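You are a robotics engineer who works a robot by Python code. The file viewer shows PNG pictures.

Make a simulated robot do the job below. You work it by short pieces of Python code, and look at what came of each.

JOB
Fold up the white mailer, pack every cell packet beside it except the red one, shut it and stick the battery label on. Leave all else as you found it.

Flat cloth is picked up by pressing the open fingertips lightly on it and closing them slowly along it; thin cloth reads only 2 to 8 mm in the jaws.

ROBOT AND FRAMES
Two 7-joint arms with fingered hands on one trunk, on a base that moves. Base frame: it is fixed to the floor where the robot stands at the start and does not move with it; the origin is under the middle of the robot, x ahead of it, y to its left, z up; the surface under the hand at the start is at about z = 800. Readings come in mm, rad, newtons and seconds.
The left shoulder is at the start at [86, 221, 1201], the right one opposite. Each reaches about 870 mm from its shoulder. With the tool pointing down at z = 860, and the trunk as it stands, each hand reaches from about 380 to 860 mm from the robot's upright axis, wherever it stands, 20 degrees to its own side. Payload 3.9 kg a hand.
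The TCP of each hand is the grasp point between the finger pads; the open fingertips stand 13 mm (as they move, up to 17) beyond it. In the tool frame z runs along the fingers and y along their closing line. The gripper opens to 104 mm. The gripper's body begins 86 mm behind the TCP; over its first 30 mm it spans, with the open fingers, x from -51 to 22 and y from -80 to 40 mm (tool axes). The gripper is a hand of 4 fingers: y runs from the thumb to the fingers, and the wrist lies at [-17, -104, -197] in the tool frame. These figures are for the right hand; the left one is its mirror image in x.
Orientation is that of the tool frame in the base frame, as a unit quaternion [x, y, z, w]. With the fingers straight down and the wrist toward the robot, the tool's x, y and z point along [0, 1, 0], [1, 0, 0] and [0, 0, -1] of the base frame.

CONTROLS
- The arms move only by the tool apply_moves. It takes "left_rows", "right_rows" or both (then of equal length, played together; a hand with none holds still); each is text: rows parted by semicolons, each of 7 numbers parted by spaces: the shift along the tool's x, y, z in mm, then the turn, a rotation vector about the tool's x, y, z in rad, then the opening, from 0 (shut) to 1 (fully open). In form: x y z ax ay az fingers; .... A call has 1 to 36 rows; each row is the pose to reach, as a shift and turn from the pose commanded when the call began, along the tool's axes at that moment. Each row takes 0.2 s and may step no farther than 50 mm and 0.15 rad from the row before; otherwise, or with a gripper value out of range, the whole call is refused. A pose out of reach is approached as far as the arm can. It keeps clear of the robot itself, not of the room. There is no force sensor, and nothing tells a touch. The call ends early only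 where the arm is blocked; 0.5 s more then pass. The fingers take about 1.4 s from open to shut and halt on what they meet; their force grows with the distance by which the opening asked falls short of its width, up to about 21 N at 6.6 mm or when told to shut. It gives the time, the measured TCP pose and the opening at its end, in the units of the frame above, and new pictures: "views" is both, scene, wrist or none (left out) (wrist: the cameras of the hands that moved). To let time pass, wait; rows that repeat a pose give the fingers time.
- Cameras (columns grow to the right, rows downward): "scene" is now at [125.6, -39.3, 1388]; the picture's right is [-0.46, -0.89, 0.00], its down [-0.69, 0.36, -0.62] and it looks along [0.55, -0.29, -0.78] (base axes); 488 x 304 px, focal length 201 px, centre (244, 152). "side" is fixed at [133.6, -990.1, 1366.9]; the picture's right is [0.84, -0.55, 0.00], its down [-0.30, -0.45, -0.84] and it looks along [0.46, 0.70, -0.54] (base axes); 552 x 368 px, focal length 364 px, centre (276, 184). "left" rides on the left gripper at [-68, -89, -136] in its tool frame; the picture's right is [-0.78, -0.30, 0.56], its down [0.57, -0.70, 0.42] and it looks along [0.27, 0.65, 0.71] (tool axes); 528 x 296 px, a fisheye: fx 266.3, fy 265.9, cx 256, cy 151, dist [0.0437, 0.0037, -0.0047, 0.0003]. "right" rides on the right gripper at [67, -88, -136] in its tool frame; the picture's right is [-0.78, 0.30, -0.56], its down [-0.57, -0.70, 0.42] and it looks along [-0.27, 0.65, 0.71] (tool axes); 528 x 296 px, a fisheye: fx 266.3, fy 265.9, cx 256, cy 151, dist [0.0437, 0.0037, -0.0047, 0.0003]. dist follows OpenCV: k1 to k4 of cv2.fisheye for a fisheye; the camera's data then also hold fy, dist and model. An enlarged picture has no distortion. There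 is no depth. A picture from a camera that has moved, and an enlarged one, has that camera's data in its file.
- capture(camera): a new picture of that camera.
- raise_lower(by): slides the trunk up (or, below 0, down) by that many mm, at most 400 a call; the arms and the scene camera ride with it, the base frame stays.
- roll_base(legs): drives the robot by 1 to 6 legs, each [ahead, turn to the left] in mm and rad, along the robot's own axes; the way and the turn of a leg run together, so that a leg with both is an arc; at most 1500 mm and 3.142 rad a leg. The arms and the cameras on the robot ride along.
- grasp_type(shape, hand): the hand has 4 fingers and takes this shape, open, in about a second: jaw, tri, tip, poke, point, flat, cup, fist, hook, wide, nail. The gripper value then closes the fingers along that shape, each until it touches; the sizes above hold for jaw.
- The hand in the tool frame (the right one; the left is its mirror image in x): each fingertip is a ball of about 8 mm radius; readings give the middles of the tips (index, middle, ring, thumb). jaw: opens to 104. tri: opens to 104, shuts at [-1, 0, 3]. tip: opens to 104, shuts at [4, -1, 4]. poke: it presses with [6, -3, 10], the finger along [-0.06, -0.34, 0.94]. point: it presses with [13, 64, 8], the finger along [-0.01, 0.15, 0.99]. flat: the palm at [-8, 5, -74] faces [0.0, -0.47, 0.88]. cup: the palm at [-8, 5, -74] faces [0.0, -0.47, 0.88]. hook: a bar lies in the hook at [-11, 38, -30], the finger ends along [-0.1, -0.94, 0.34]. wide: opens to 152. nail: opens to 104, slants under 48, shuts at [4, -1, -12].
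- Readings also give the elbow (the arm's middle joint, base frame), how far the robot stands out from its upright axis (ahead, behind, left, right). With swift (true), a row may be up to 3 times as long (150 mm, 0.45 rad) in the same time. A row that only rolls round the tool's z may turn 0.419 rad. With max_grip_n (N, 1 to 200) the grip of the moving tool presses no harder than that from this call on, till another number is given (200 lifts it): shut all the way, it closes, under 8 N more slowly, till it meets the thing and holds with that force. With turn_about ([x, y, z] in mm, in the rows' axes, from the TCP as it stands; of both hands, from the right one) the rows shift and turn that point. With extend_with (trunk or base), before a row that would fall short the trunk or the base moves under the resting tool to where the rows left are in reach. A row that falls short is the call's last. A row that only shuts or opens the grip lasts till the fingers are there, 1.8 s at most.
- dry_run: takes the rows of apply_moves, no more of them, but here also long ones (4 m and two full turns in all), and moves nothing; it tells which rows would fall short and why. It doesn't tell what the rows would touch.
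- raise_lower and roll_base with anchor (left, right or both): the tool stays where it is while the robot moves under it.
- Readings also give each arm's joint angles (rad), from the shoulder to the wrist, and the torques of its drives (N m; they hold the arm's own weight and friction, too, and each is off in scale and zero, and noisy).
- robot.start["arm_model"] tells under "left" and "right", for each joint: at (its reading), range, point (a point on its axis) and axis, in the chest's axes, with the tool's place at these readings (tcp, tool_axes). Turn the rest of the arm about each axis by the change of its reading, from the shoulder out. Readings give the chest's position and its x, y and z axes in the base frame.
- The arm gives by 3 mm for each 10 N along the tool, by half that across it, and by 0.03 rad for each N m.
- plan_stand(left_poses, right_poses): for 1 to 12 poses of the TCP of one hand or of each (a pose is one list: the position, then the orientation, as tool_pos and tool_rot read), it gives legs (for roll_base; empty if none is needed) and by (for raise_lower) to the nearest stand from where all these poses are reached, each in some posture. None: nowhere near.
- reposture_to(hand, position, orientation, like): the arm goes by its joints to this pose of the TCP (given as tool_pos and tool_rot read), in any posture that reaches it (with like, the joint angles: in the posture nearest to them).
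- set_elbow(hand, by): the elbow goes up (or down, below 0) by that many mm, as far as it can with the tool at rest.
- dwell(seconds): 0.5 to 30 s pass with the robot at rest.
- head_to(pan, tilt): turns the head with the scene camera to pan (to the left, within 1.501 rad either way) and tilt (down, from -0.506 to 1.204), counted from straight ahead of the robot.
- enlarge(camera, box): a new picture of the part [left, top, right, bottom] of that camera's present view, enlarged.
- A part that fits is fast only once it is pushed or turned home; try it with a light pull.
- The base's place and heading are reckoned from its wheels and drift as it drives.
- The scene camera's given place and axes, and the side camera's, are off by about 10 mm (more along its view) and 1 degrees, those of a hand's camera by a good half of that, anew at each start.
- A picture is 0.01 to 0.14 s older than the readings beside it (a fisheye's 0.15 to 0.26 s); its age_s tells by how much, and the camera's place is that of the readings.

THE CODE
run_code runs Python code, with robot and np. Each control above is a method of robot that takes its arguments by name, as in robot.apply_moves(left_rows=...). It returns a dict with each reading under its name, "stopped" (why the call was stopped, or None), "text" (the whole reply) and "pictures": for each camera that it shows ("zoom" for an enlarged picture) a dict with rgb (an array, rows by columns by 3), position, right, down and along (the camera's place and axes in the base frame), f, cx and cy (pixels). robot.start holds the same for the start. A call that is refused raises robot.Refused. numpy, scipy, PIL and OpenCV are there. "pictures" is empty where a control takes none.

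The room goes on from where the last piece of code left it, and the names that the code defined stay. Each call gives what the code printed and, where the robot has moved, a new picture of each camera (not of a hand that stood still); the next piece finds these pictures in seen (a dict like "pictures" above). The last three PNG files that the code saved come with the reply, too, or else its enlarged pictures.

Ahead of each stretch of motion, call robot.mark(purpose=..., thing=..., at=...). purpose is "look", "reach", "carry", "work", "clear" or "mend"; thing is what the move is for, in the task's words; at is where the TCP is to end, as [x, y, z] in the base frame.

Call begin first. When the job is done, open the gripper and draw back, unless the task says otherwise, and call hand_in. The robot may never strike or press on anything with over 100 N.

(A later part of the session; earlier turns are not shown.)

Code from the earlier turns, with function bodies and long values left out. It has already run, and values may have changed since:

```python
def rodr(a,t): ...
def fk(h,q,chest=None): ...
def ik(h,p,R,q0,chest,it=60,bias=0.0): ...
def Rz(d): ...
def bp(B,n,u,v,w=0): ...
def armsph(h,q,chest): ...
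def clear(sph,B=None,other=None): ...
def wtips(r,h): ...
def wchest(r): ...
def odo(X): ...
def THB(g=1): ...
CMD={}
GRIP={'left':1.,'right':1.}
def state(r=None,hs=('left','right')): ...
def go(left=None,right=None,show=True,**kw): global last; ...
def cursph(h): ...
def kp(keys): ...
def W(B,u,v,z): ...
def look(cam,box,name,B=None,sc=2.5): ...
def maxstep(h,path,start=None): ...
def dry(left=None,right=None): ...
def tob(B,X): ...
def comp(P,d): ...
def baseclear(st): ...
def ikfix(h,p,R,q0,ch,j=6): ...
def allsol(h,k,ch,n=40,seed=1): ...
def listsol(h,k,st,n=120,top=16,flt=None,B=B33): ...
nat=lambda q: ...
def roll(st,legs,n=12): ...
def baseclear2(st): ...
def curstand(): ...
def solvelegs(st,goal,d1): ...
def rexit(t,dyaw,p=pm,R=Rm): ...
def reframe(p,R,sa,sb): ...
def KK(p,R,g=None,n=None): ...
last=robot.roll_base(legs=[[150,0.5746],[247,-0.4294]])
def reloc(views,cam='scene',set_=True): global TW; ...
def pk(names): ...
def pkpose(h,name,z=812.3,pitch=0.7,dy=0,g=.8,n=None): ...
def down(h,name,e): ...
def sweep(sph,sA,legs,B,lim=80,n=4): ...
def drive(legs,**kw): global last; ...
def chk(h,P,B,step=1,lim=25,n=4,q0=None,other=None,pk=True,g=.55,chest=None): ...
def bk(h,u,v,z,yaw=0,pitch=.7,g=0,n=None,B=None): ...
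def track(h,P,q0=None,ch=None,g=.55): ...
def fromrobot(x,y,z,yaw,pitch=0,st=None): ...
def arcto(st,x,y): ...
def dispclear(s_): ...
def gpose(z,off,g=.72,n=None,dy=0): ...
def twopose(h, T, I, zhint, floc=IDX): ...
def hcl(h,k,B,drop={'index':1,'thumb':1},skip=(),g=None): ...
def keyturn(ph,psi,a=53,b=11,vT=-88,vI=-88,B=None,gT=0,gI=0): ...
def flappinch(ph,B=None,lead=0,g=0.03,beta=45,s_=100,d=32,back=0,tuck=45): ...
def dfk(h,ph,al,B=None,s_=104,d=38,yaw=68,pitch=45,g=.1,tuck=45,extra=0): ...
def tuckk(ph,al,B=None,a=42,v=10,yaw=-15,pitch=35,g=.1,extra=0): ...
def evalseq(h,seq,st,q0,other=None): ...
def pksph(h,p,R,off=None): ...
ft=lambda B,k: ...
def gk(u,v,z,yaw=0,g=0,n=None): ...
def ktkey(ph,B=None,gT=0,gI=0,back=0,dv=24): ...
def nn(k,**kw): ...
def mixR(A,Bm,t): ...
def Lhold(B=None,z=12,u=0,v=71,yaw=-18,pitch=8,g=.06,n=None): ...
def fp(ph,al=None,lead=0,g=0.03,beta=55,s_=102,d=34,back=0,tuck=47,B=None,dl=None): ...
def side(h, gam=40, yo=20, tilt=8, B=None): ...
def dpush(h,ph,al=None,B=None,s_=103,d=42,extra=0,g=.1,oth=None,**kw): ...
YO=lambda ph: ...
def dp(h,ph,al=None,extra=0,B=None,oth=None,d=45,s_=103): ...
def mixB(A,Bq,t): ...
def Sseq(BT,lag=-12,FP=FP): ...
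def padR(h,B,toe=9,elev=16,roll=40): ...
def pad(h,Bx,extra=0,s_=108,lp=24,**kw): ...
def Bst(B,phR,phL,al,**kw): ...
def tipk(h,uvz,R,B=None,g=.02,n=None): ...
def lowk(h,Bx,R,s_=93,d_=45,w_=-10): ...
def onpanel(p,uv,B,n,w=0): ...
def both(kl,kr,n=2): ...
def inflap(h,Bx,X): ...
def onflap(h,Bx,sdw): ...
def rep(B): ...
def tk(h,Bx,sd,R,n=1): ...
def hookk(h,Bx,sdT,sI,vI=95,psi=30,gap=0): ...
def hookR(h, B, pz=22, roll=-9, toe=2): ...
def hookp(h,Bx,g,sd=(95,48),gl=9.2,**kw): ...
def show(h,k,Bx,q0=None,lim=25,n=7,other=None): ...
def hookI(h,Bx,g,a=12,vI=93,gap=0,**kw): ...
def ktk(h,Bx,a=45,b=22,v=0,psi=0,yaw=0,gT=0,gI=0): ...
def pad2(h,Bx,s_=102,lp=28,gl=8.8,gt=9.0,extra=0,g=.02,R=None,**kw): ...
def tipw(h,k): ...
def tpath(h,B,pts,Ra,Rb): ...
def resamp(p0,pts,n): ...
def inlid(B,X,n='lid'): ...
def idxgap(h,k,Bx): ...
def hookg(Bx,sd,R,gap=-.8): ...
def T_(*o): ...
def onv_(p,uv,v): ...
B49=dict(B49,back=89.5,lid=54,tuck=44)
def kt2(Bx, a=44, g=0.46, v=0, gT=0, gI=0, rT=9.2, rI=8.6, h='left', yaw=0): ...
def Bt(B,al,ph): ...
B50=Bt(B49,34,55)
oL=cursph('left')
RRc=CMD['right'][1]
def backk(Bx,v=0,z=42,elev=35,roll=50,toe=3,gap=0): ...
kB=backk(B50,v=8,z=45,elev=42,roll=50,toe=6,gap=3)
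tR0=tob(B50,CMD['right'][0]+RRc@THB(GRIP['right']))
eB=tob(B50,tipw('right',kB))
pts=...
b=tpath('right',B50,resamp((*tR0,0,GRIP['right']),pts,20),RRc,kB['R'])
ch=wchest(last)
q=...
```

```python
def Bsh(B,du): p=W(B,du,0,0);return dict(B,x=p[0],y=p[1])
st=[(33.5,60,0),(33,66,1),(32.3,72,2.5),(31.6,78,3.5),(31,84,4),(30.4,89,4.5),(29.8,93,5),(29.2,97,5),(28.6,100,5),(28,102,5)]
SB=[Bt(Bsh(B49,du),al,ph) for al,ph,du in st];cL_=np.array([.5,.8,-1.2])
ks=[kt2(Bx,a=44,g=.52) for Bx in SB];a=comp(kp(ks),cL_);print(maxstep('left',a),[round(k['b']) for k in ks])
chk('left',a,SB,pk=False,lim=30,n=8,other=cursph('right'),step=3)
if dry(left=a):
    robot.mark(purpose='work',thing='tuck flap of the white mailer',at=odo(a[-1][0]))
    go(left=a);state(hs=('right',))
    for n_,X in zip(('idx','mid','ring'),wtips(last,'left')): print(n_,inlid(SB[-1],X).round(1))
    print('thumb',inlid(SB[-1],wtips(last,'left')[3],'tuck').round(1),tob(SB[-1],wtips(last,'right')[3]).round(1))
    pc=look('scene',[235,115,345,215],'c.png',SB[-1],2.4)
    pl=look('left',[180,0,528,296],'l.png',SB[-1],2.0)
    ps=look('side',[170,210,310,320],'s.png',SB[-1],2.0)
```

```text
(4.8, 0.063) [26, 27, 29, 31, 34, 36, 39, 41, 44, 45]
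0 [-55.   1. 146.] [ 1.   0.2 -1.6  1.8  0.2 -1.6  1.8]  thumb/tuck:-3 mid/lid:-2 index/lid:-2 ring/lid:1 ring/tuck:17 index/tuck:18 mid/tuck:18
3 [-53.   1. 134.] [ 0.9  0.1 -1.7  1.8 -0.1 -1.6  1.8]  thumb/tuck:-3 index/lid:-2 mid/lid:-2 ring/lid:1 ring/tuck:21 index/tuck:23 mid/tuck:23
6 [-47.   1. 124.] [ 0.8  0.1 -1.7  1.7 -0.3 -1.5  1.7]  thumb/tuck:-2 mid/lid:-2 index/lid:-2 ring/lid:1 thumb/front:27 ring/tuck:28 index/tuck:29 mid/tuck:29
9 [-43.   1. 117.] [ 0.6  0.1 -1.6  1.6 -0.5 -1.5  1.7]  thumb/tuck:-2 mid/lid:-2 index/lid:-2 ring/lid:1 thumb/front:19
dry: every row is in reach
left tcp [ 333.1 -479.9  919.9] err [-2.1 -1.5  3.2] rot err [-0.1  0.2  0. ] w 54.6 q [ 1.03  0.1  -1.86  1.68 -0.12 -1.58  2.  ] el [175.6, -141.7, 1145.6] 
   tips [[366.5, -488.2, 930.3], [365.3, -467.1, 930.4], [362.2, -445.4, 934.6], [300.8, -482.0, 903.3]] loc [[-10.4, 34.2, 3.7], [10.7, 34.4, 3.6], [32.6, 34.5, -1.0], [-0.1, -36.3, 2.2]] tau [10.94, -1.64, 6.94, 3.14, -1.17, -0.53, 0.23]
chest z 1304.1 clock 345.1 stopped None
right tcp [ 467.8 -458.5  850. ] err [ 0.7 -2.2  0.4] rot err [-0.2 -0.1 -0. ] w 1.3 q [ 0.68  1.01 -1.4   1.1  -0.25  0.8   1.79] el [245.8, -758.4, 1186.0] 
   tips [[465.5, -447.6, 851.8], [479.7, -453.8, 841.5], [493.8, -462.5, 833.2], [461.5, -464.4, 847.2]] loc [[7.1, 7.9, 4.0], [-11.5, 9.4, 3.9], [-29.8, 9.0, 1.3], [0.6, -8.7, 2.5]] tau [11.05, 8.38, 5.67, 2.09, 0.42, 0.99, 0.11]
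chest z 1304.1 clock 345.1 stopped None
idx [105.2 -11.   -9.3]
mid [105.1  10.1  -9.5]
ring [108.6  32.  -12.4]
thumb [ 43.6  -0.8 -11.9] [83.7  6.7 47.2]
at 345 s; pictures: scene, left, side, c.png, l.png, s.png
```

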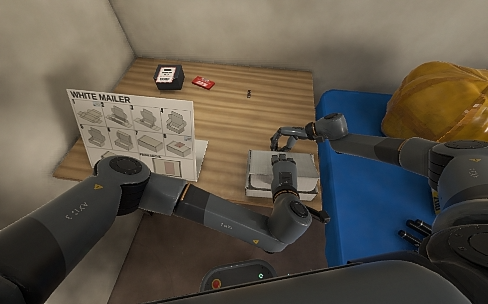

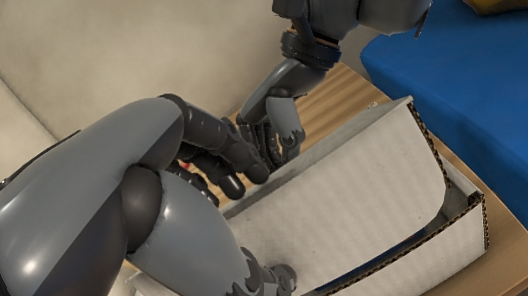

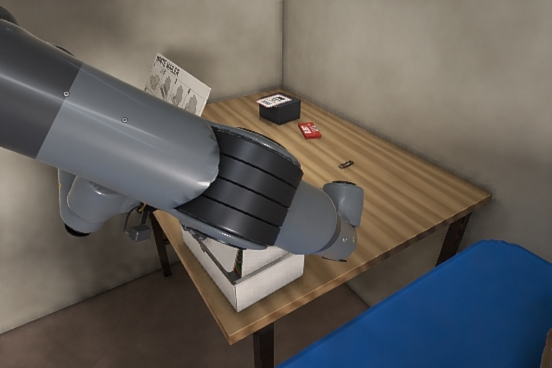

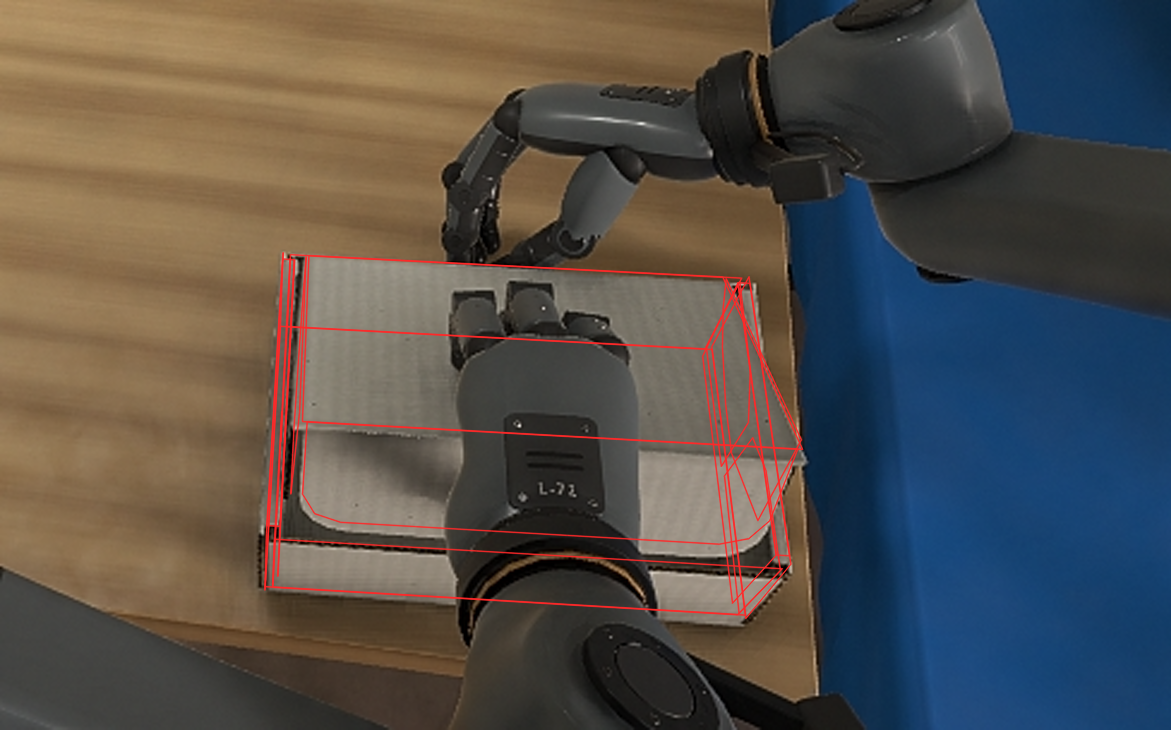

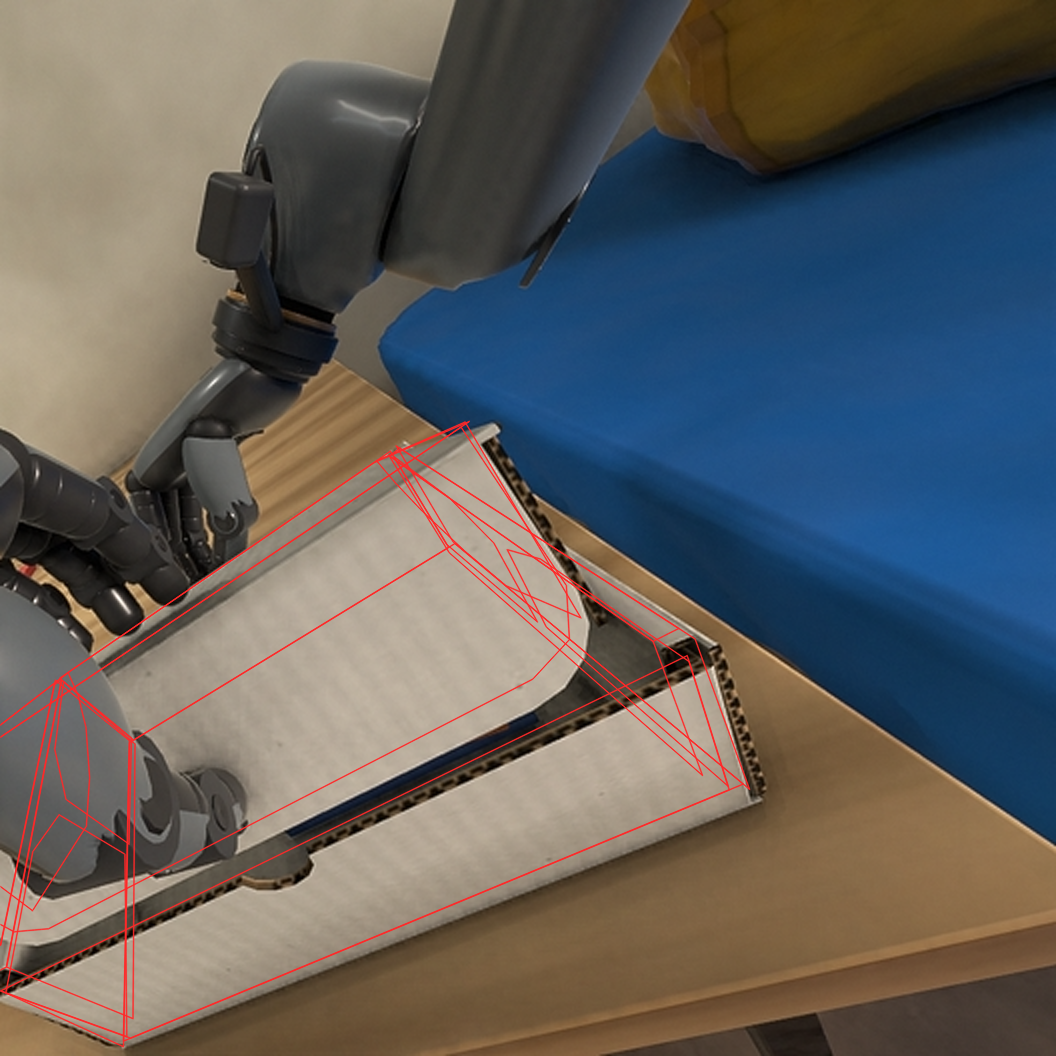

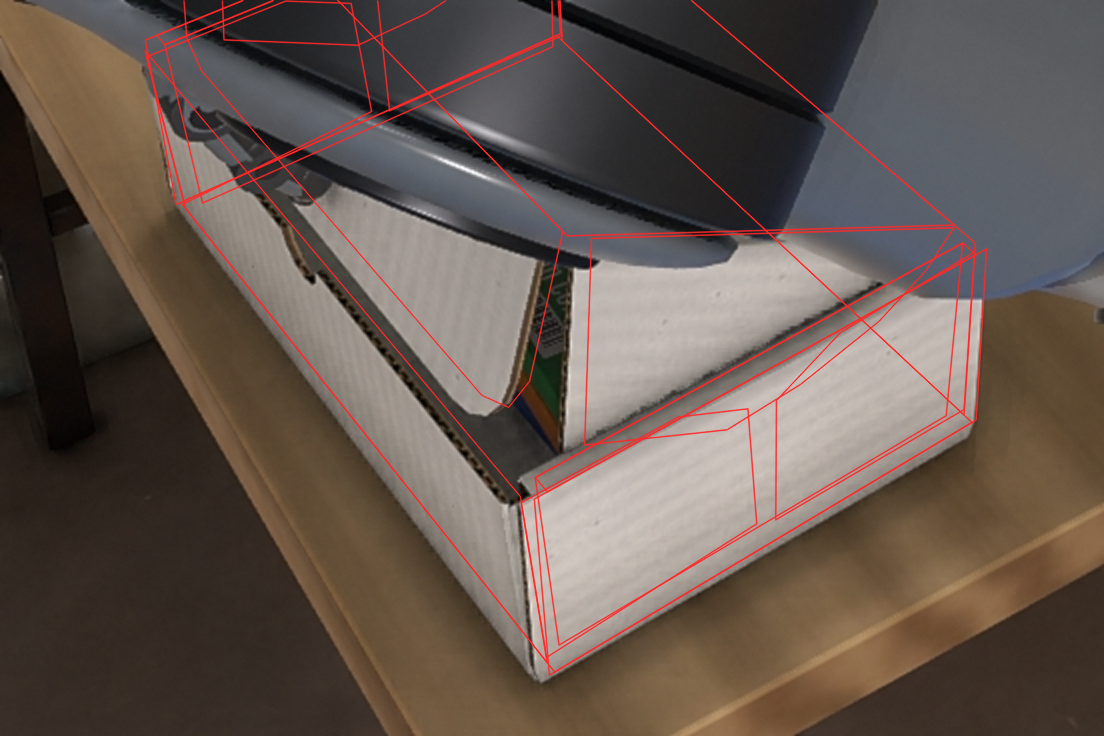

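```python
print('tuck tip R',T_((pl,(553,697)),(ps,(473,415)),(pc,(722,557))), T_((pl,(553,697)),(pc,(722,557))))
print('front top R',T_((pl,(706,664)),(ps,(508,502)),(pc,(781,569))))
print('notch R',T_((pl,(311,848)),(ps,(321,272))))
print('lid corner R',T_((pl,(499,427)),(pc,(805,462))))
print('flap corner R',T_((pl,(600,622)),(ps,(561,452))))
Bx=SB[-1];print('model',tob(B49,bp(Bx,'tuck',359,-85)).round(1),tob(B49,bp(Bx,'lid',294,-107)).round(1),tob(B49,bp(Bx,'front',-145.5,-110)).round(1),tob(B49,wtips(last,'left')).round(1))
```

```text
tuck tip R (array([-71.4, -86.4,  75.8]), [0.4, 0.2, 0.5]) (array([-73.1, -85.7,  78.7]), [0.2, 0.2])
front top R (array([ -76.5, -114.4,   72. ]), [1.4, 1.1, 2.2])
notch R (array([-77.5, -12.3,  74.2]), [0.1, 0.1])
lid corner R (array([ -53.8, -107.2,  139.2]), [0.9, 0.9])
flap corner R (array([ -57.3, -108.5,   72.6]), [0.5, 0.5])
model [-67.2 -85.   79.5] [ -49.3 -107.   141.9] [ -74.  -110.    71.6] [[ -7.6 -11.  130.3]
 [ -7.4  10.1 130.4]
 [ -9.2  32.  134.6]
 [-72.7  -0.8 103.3]]
at 345 s; pictures: none, as the robot has not moved
```

```python
B51=Bt(Bsh(B49,1.5),27.5,100.5);H_=bp(B51,'lid',146.5,0);vv=Rz(B51['yaw'])@[0,1.,0]
p0,R0L=CMD['left'];Floc=np.array([0,34.3,3.7])
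def lowL(da,dp,du=0):
    Rr=rodr(vv,-np.radians(da));Fp=H_+Rr@(p0+R0L@Floc-H_)+Rz(B51['yaw'])@[du,0,0];R=rodr(vv,-np.radians(da-dp))@R0L
    return (Fp-R@Floc,R,.52)
st=[(1.6,0,.6),(3.2,0,1),(4.8,0,1),(6.4,0,1),(8,3.5,1),(10,10,1),(12.5,17.5,1)]
a=[lowL(*c) for c in st];SB=[Bt(B51,27.5-c[0],100.5 if c[0]<7 else 96) for c in st];print(maxstep('left',a))
for k in a: print(tob(B51,k[0]+k[1]@Floc).round(),tob(B51,k[0]+k[1]@THB(.52)).round())
chk('left',a,SB,pk=False,lim=15,n=8,step=1)
robot.mark(purpose='work',thing='tuck flap of the white mailer',at=odo(a[-1][0]))
go(left=a)
pc=look('scene',[235,115,345,215],'c.png',SB[-1],2.4)
pl=look('left',[180,0,528,296],'l.png',None,2.0)
ps=look('side',[170,210,310,320],'s.png',None,2.0)
```

```text
(3.5, 0.087)
[ -8.   1. 125.] [-71.   1.  97.]
[ -9.   1. 122.] [-72.   1.  93.]
[-10.   1. 120.] [-72.   1.  89.]
[-11.   1. 118.] [-72.   1.  84.]
[-13.   1. 115.] [-75.   1.  84.]
[-14.   1. 112.] [-78.   1.  86.]
[-16.   1. 108.] [-82.   1.  87.]
0 [-40.   1. 113.] [ 1.   0.1 -1.8  1.6 -0.2 -1.6  2. ]  thumb/tuck:-7 mid/lid:1 index/lid:1 ring/lid:3
1 [-41.   1. 110.] [ 0.9  0.1 -1.8  1.6 -0.3 -1.6  1.9]  thumb/tuck:-8 index/lid:1 mid/lid:1 ring/lid:4 thumb/front:12
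2 [-42.   1. 107.] [ 0.8  0.1 -1.8  1.6 -0.4 -1.5  1.9]  thumb/tuck:-8 index/lid:1 mid/lid:1 ring/lid:3 thumb/front:8
3 [-43.   1. 104.] [ 0.7  0.1 -1.8  1.6 -0.5 -1.5  1.8]  thumb/tuck:-8 mid/lid:1 index/lid:1 ring/lid:3 thumb/front:4
4 [-45.   1. 102.] [ 0.7  0.1 -1.7  1.6 -0.5 -1.5  1.8]  thumb/tuck:-8 mid/lid:1 index/lid:1 thumb/front:2 ring/lid:4
5 [-47.   1. 101.] [ 0.6  0.1 -1.6  1.6 -0.5 -1.5  1.7]  thumb/tuck:-3 index/lid:1 mid/lid:1 thumb/front:3 ring/lid:4
6 [-49.   1. 100.] [ 0.6  0.1 -1.6  1.6 -0.4 -1.4  1.6]  mid/lid:1 index/lid:1 thumb/tuck:1 ring/lid:4 thumb/front:5
left tcp [ 326.8 -479.9  902.7] err [ 1.2 -0.9  2.3] rot err [ 0.1 -0.5  0.2] w 54.7 q [ 1.01  0.1  -1.85  1.68 -0.06 -1.55  1.98] el [176.1, -138.5, 1141.8] 
   tips [[360.9, -488.0, 910.5], [361.6, -466.4, 911.1], [356.8, -445.2, 915.1], [295.5, -482.0, 888.5]] loc [[-10.4, 34.2, 3.7], [11.1, 36.3, 3.9], [32.6, 34.5, -1.0], [-0.1, -34.3, 3.0]] tau [9.13, -4.38, 5.39, 4.64, -0.59, 0.01, 0.23]
chest z 1304.3 clock 347.0 stopped None
at 347 s; pictures: scene, left, side, c.png, l.png, s.png
```

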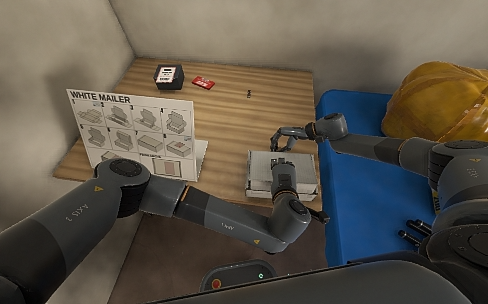

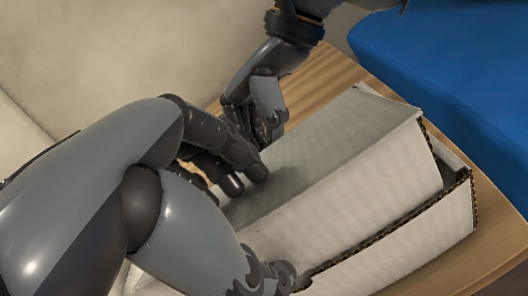

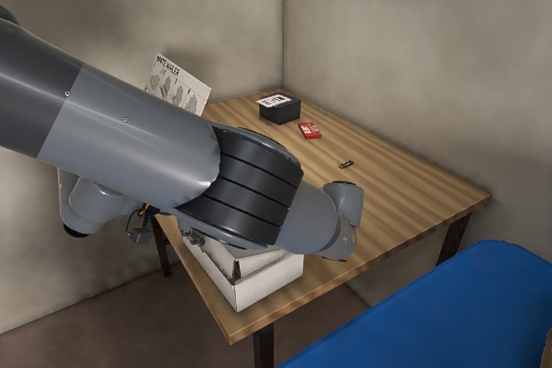

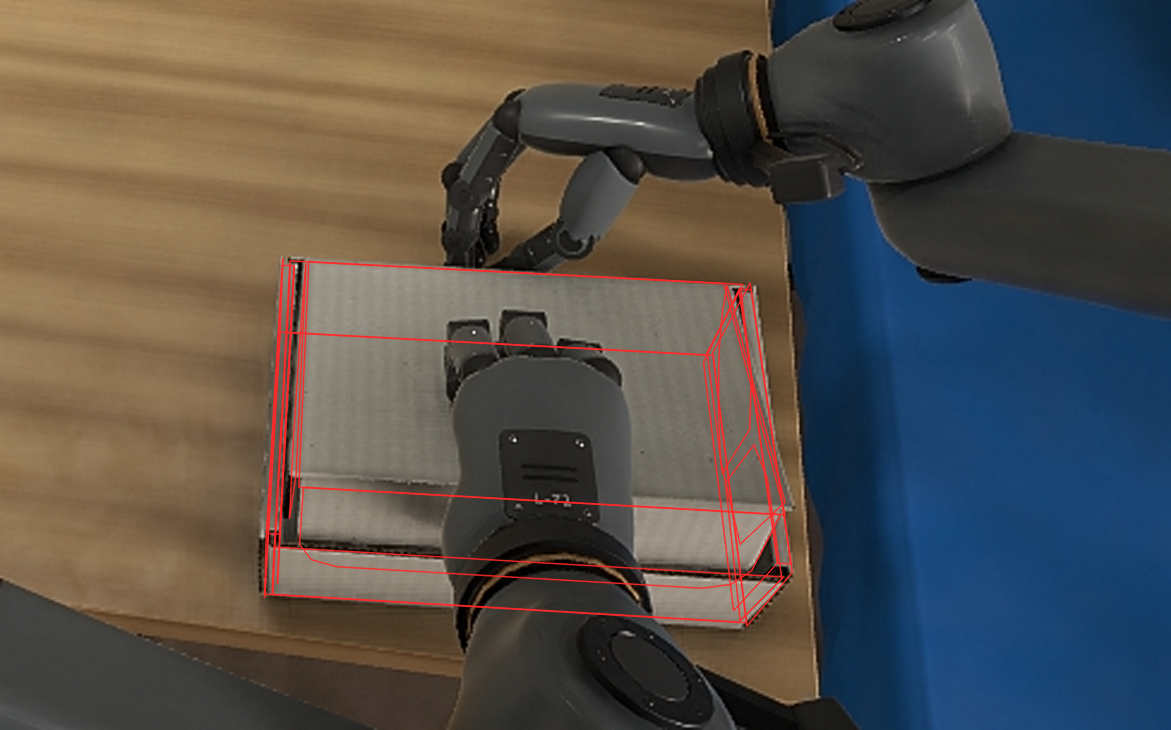

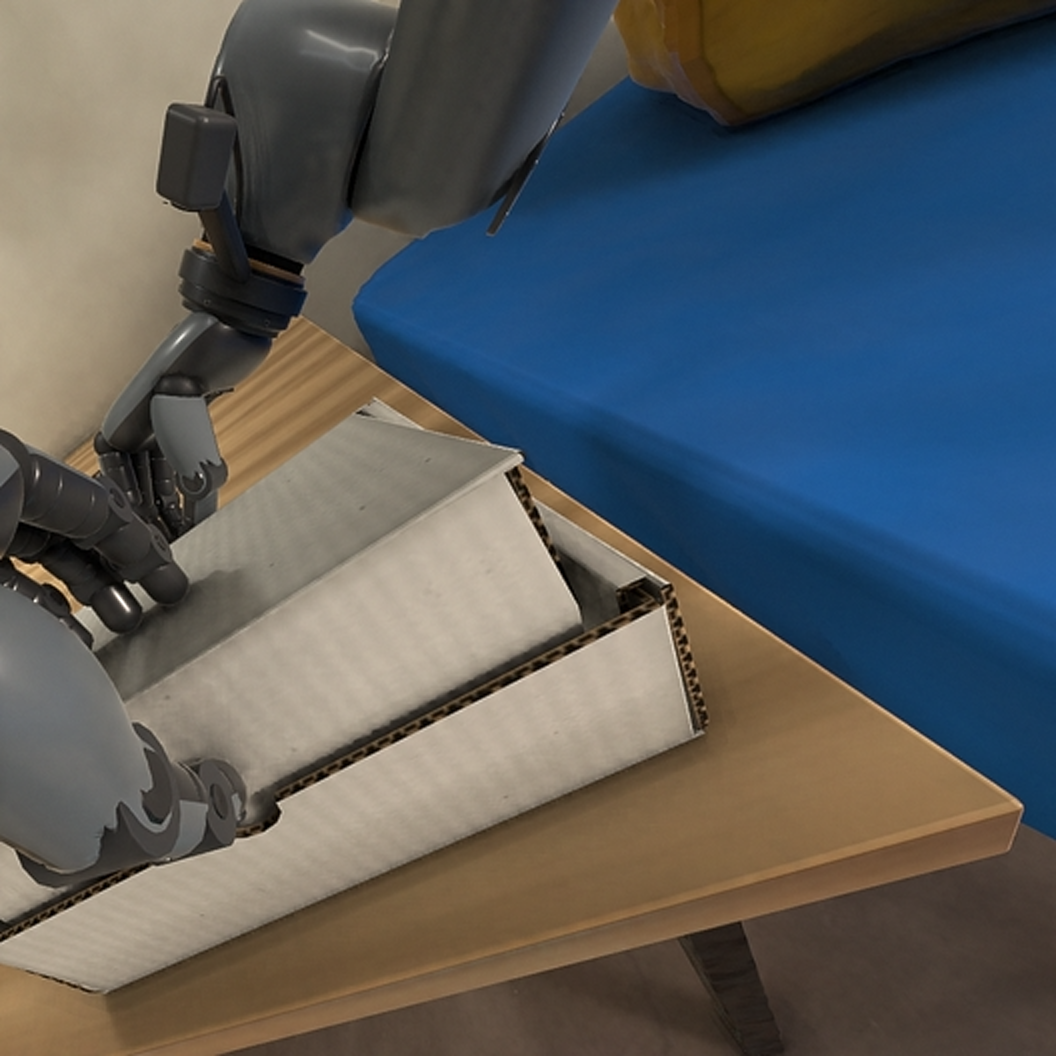

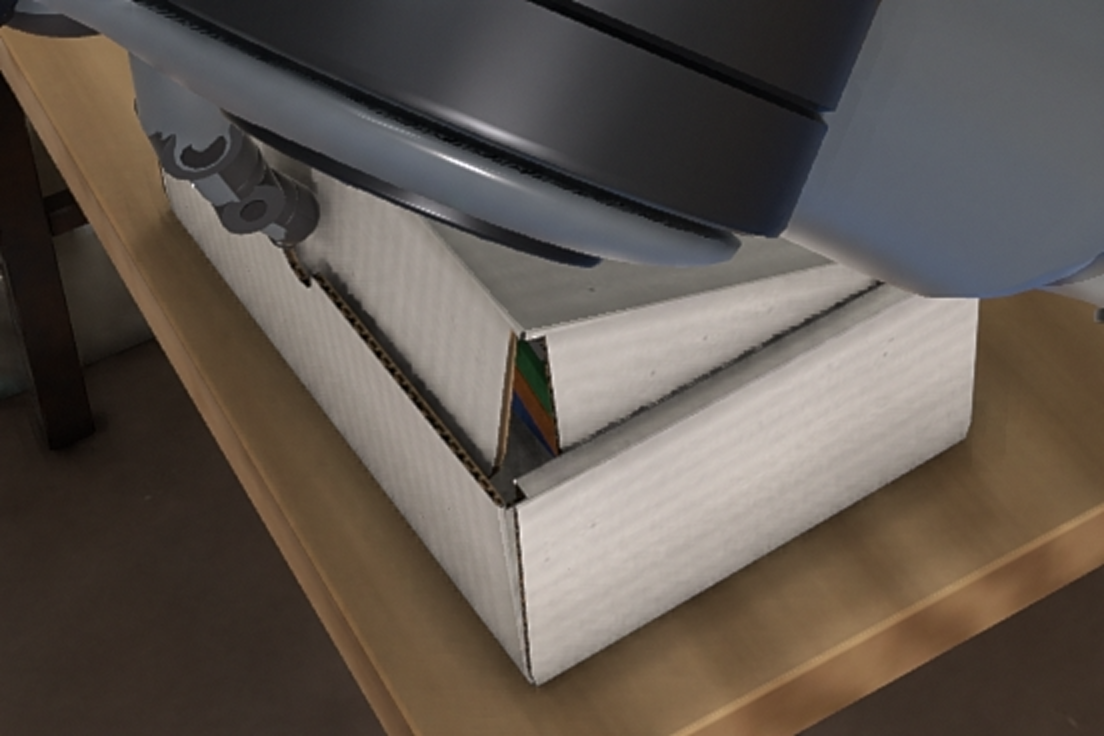

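```python
p0,R0L=CMD['left'];Tl=THB(.52)
def ang(R): d=R@(Floc-Tl);return np.degrees(np.arcsin(d[2]/np.linalg.norm(d)))
a0=ang(R0L);print(a0,tob(B51,p0+R0L@Floc))
def fk_(u,z,an,g=.52):
    R=rodr(vv,np.radians(a0-an))@R0L;return (W(B51,u,.8,z)-R@Floc,R,g)
a=[fk_(*c) for c in ((-18.5,103,11.5),(-21,97.5,7),(-23.5,92,5),(-25.5,87,4),(-27,83,4),(-27.5,80.3,4),(-27.5,78.3,4))]
print(maxstep('left',a),[tob(B51,k[0]+k[1]@Tl).round().tolist() for k in a],ang(a[-1][1]))
robot.mark(purpose='work',thing='lid of the white mailer',at=odo(a[-1][0]))
go(left=a)
B52=Bt(B51,0,90);print(tob(B52,wtips(last,'left')).round(1))
pc=look('scene',[235,115,345,215],'c.png',B52,2.4)
pl=look('left',[180,0,528,296],'l.png',None,2.0)
ps=look('side',[170,210,310,320],'s.png',None,2.0)
```

```text
17.14559311770791 [-15.69   0.77 107.98]
(5.0, 0.099) [[-87.0, 1.0, 89.0], [-90.0, 1.0, 89.0], [-93.0, 1.0, 86.0], [-95.0, 1.0, 82.0], [-96.0, 1.0, 78.0], [-97.0, 1.0, 75.0], [-97.0, 1.0, 73.0]] 3.999999999999999
left tcp [ 312.5 -481.3  881.3] err [-0.5 -1.6  2.7] rot err [-0.1 -0.   0.2] w 52.6 q [ 0.97  0.12 -1.76  1.68  0.13 -1.47  1.86] el [169.1, -135.5, 1135.1] 
   tips [[347.4, -489.1, 881.7], [344.5, -468.1, 880.4], [344.5, -446.5, 885.7], [277.6, -483.2, 874.7]] loc [[-10.1, 34.2, 3.1], [11.0, 32.6, 4.2], [32.6, 34.5, -1.0], [0.4, -35.4, 3.1]] tau [9.65, -4.84, 6.15, 4.89, -0.71, 0.05, 0.23]
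chest z 1304.3 clock 349.1 stopped None
[[-28.2 -10.7  81.7]
 [-29.8  10.4  80.4]
 [-28.5  32.   85.7]
 [-97.5  -0.5  74.7]]
at 349 s; pictures: scene, left, side, c.png, l.png, s.png
```

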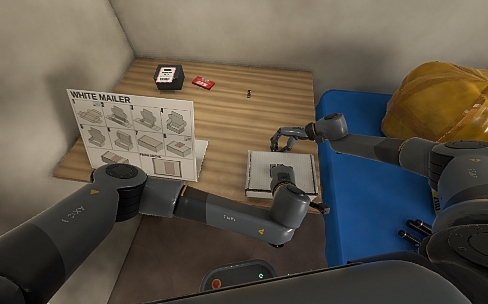

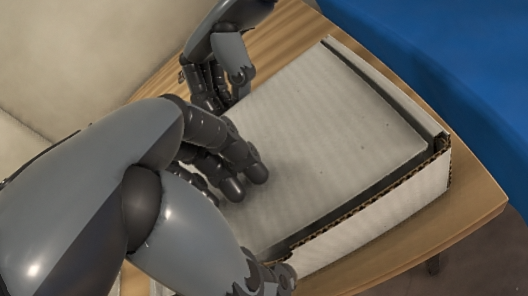

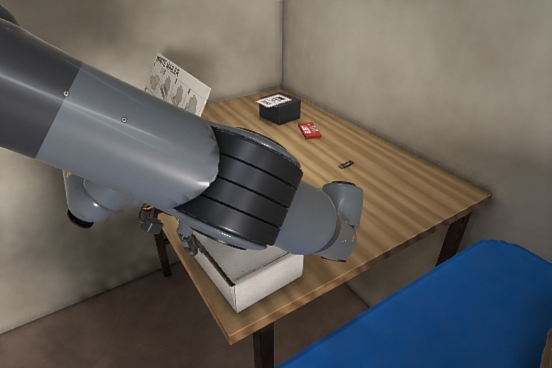

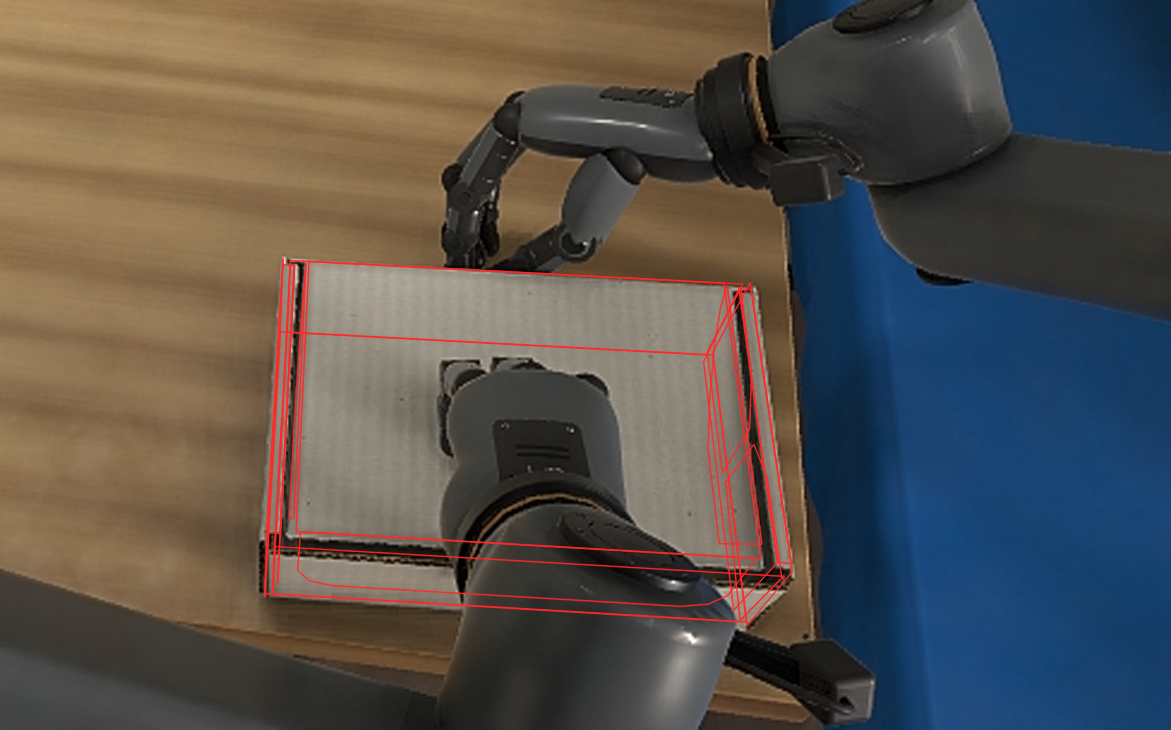

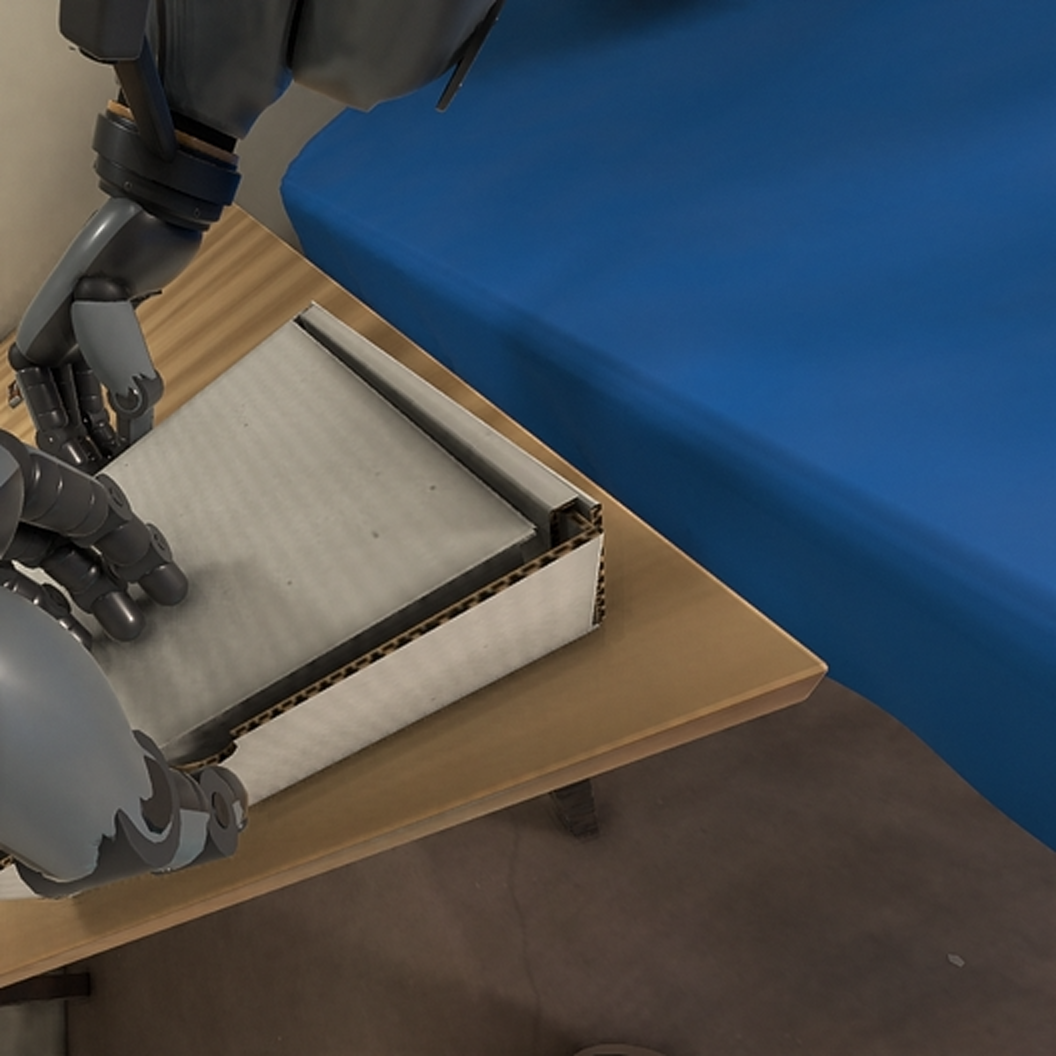

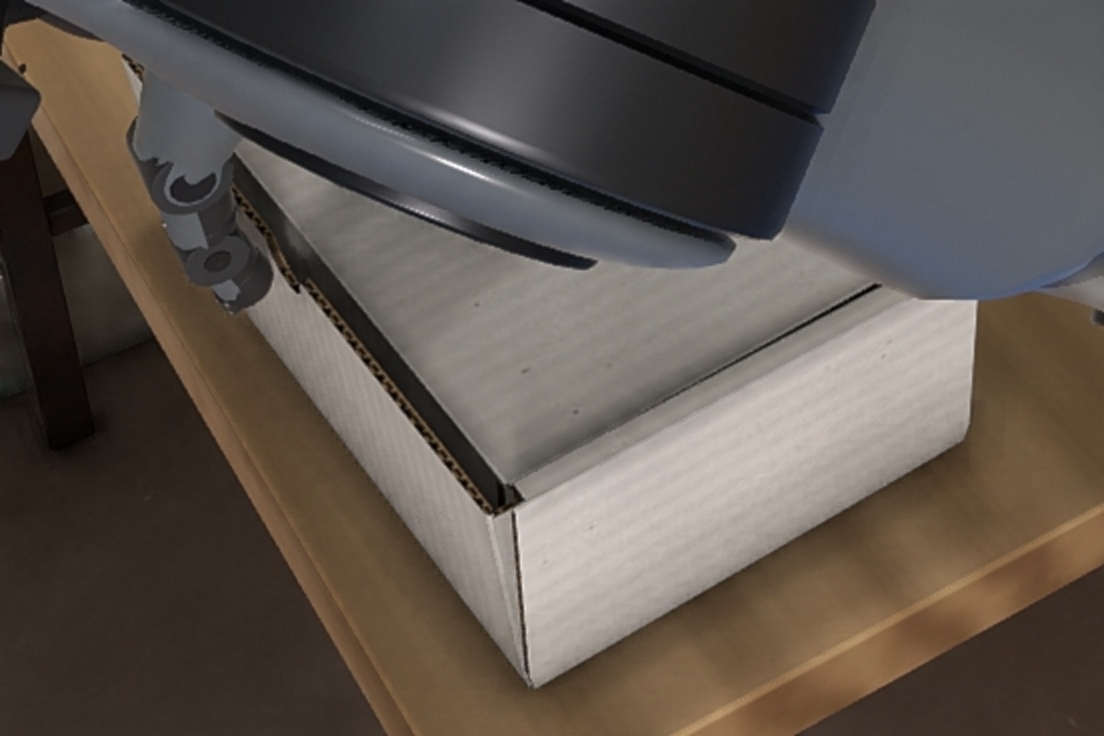

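```python
print('lid corner FR',T_((pl,(534,531)),(ps,(503,483)),(pc,(762,567))))
print('bridge inner FR',T_((pl,(550,510)),(ps,(506,485))))
print('outer FR',T_((pl,(601,503)),(ps,(513,510)),(pc,(793,577))))
print('front top R',T_((pl,(600,530)),(ps,(492,513))))
print('lid corner BR',T_((pl,(293,320)),(pc,(735,290))))
print('wall BR',T_((pl,(313,303)),(pc,(757,287))))
print('spot',T_((pl,(432,487)),(ps,(576,411))),T_((pl,(375,535)),(ps,(526,370))))
pl=look('left',[400,90,480,170],'l.png',None,2.0)
```

```text
lid corner FR (array([ -73.8, -106.5,   70. ]), [0.7, 0.7, 1.0])
bridge inner FR (array([ -75.4, -111.6,   75.5]), [1.0, 1.0])
outer FR (array([ -78.7, -119. ,   74.1]), [1.2, 0.1, 1.2])
front top R (array([ -83.4, -115.8,   72.8]), [0.2, 0.2])
lid corner BR (array([  72.1, -109.5,   75.2]), [0.2, 0.2])
wall BR (array([  75.6, -121.3,   73.5]), [0.2, 0.2])
spot (array([-46.2, -98.1,  71.4]), [0.2, 0.2]) (array([-49.1, -76.9,  70.8]), [0.0, 0.0])
at 349 s; pictures: l.png
```

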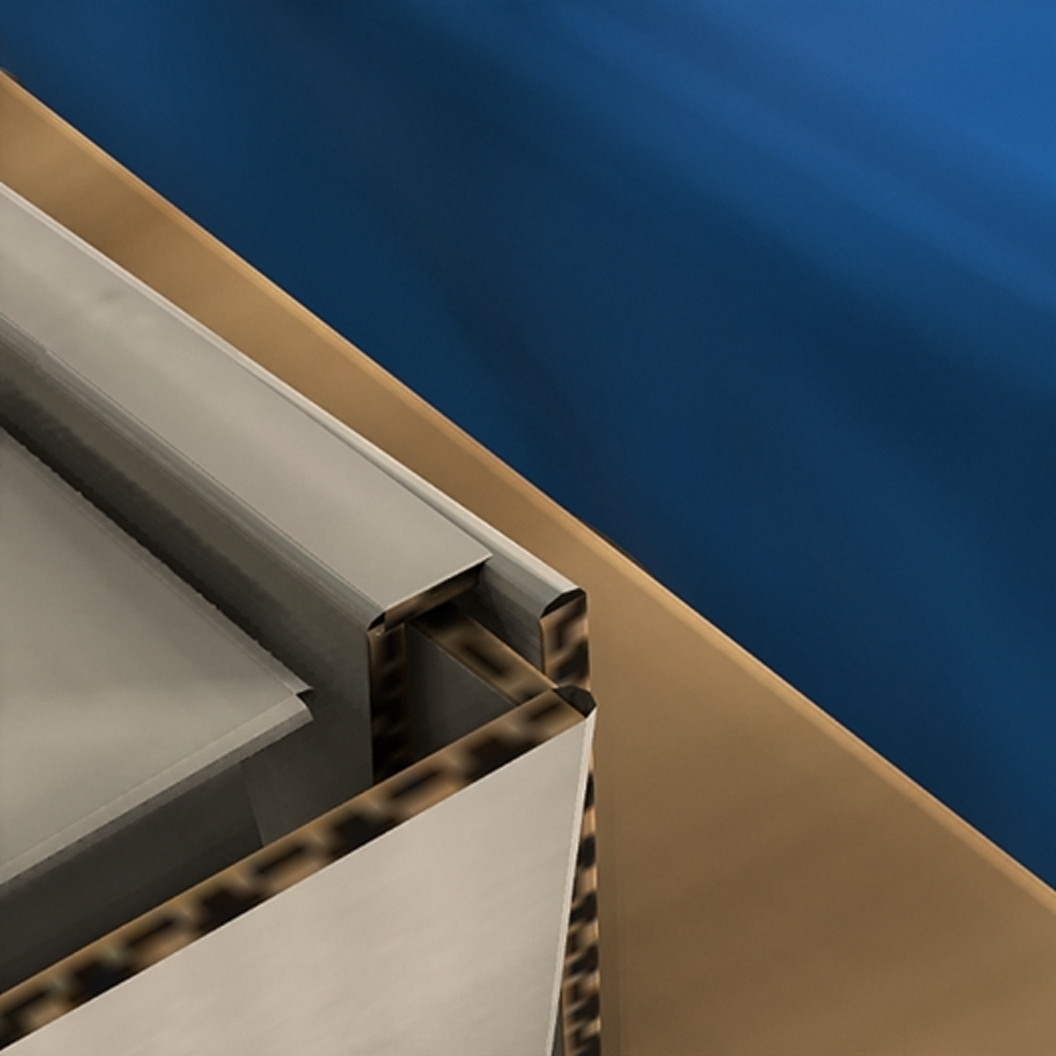

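```python
p0,R0L=CMD['left']
a=[(p0+[0,0,dz],R0L,.52) for dz in (3,7,13,22,34)]
robot.mark(purpose='clear',thing='lid of the white mailer',at=odo(a[-1][0]))
go(left=a)
pc=look('scene',[235,115,345,215],'c.png',B52,2.4)
pl=look('left',[180,0,528,296],'l.png',None,2.0)
ps=look('side',[170,210,310,320],'s.png',None,2.0)
```

```text
left tcp [ 313.5 -480.2  913.7] err [ 0.6 -0.5  1.1] rot err [-0.2  0.   0.1] w 53.7 q [ 1.01  0.14 -1.71  1.78  0.18 -1.54  1.84] el [177.3, -130.7, 1147.8] 
   tips [[349.1, -488.1, 912.9], [348.2, -466.6, 912.6], [345.6, -445.5, 918.0], [278.7, -482.1, 907.1]] loc [[-10.1, 34.7, 4.3], [11.4, 35.2, 4.6], [32.6, 34.5, -1.0], [0.4, -35.4, 3.1]] tau [11.15, -4.06, 7.43, 5.14, -1.3, -0.2, 0.2]
chest z 1303.9 clock 350.5 stopped None
at 350 s; pictures: scene, left, side, c.png, l.png, s.png
```

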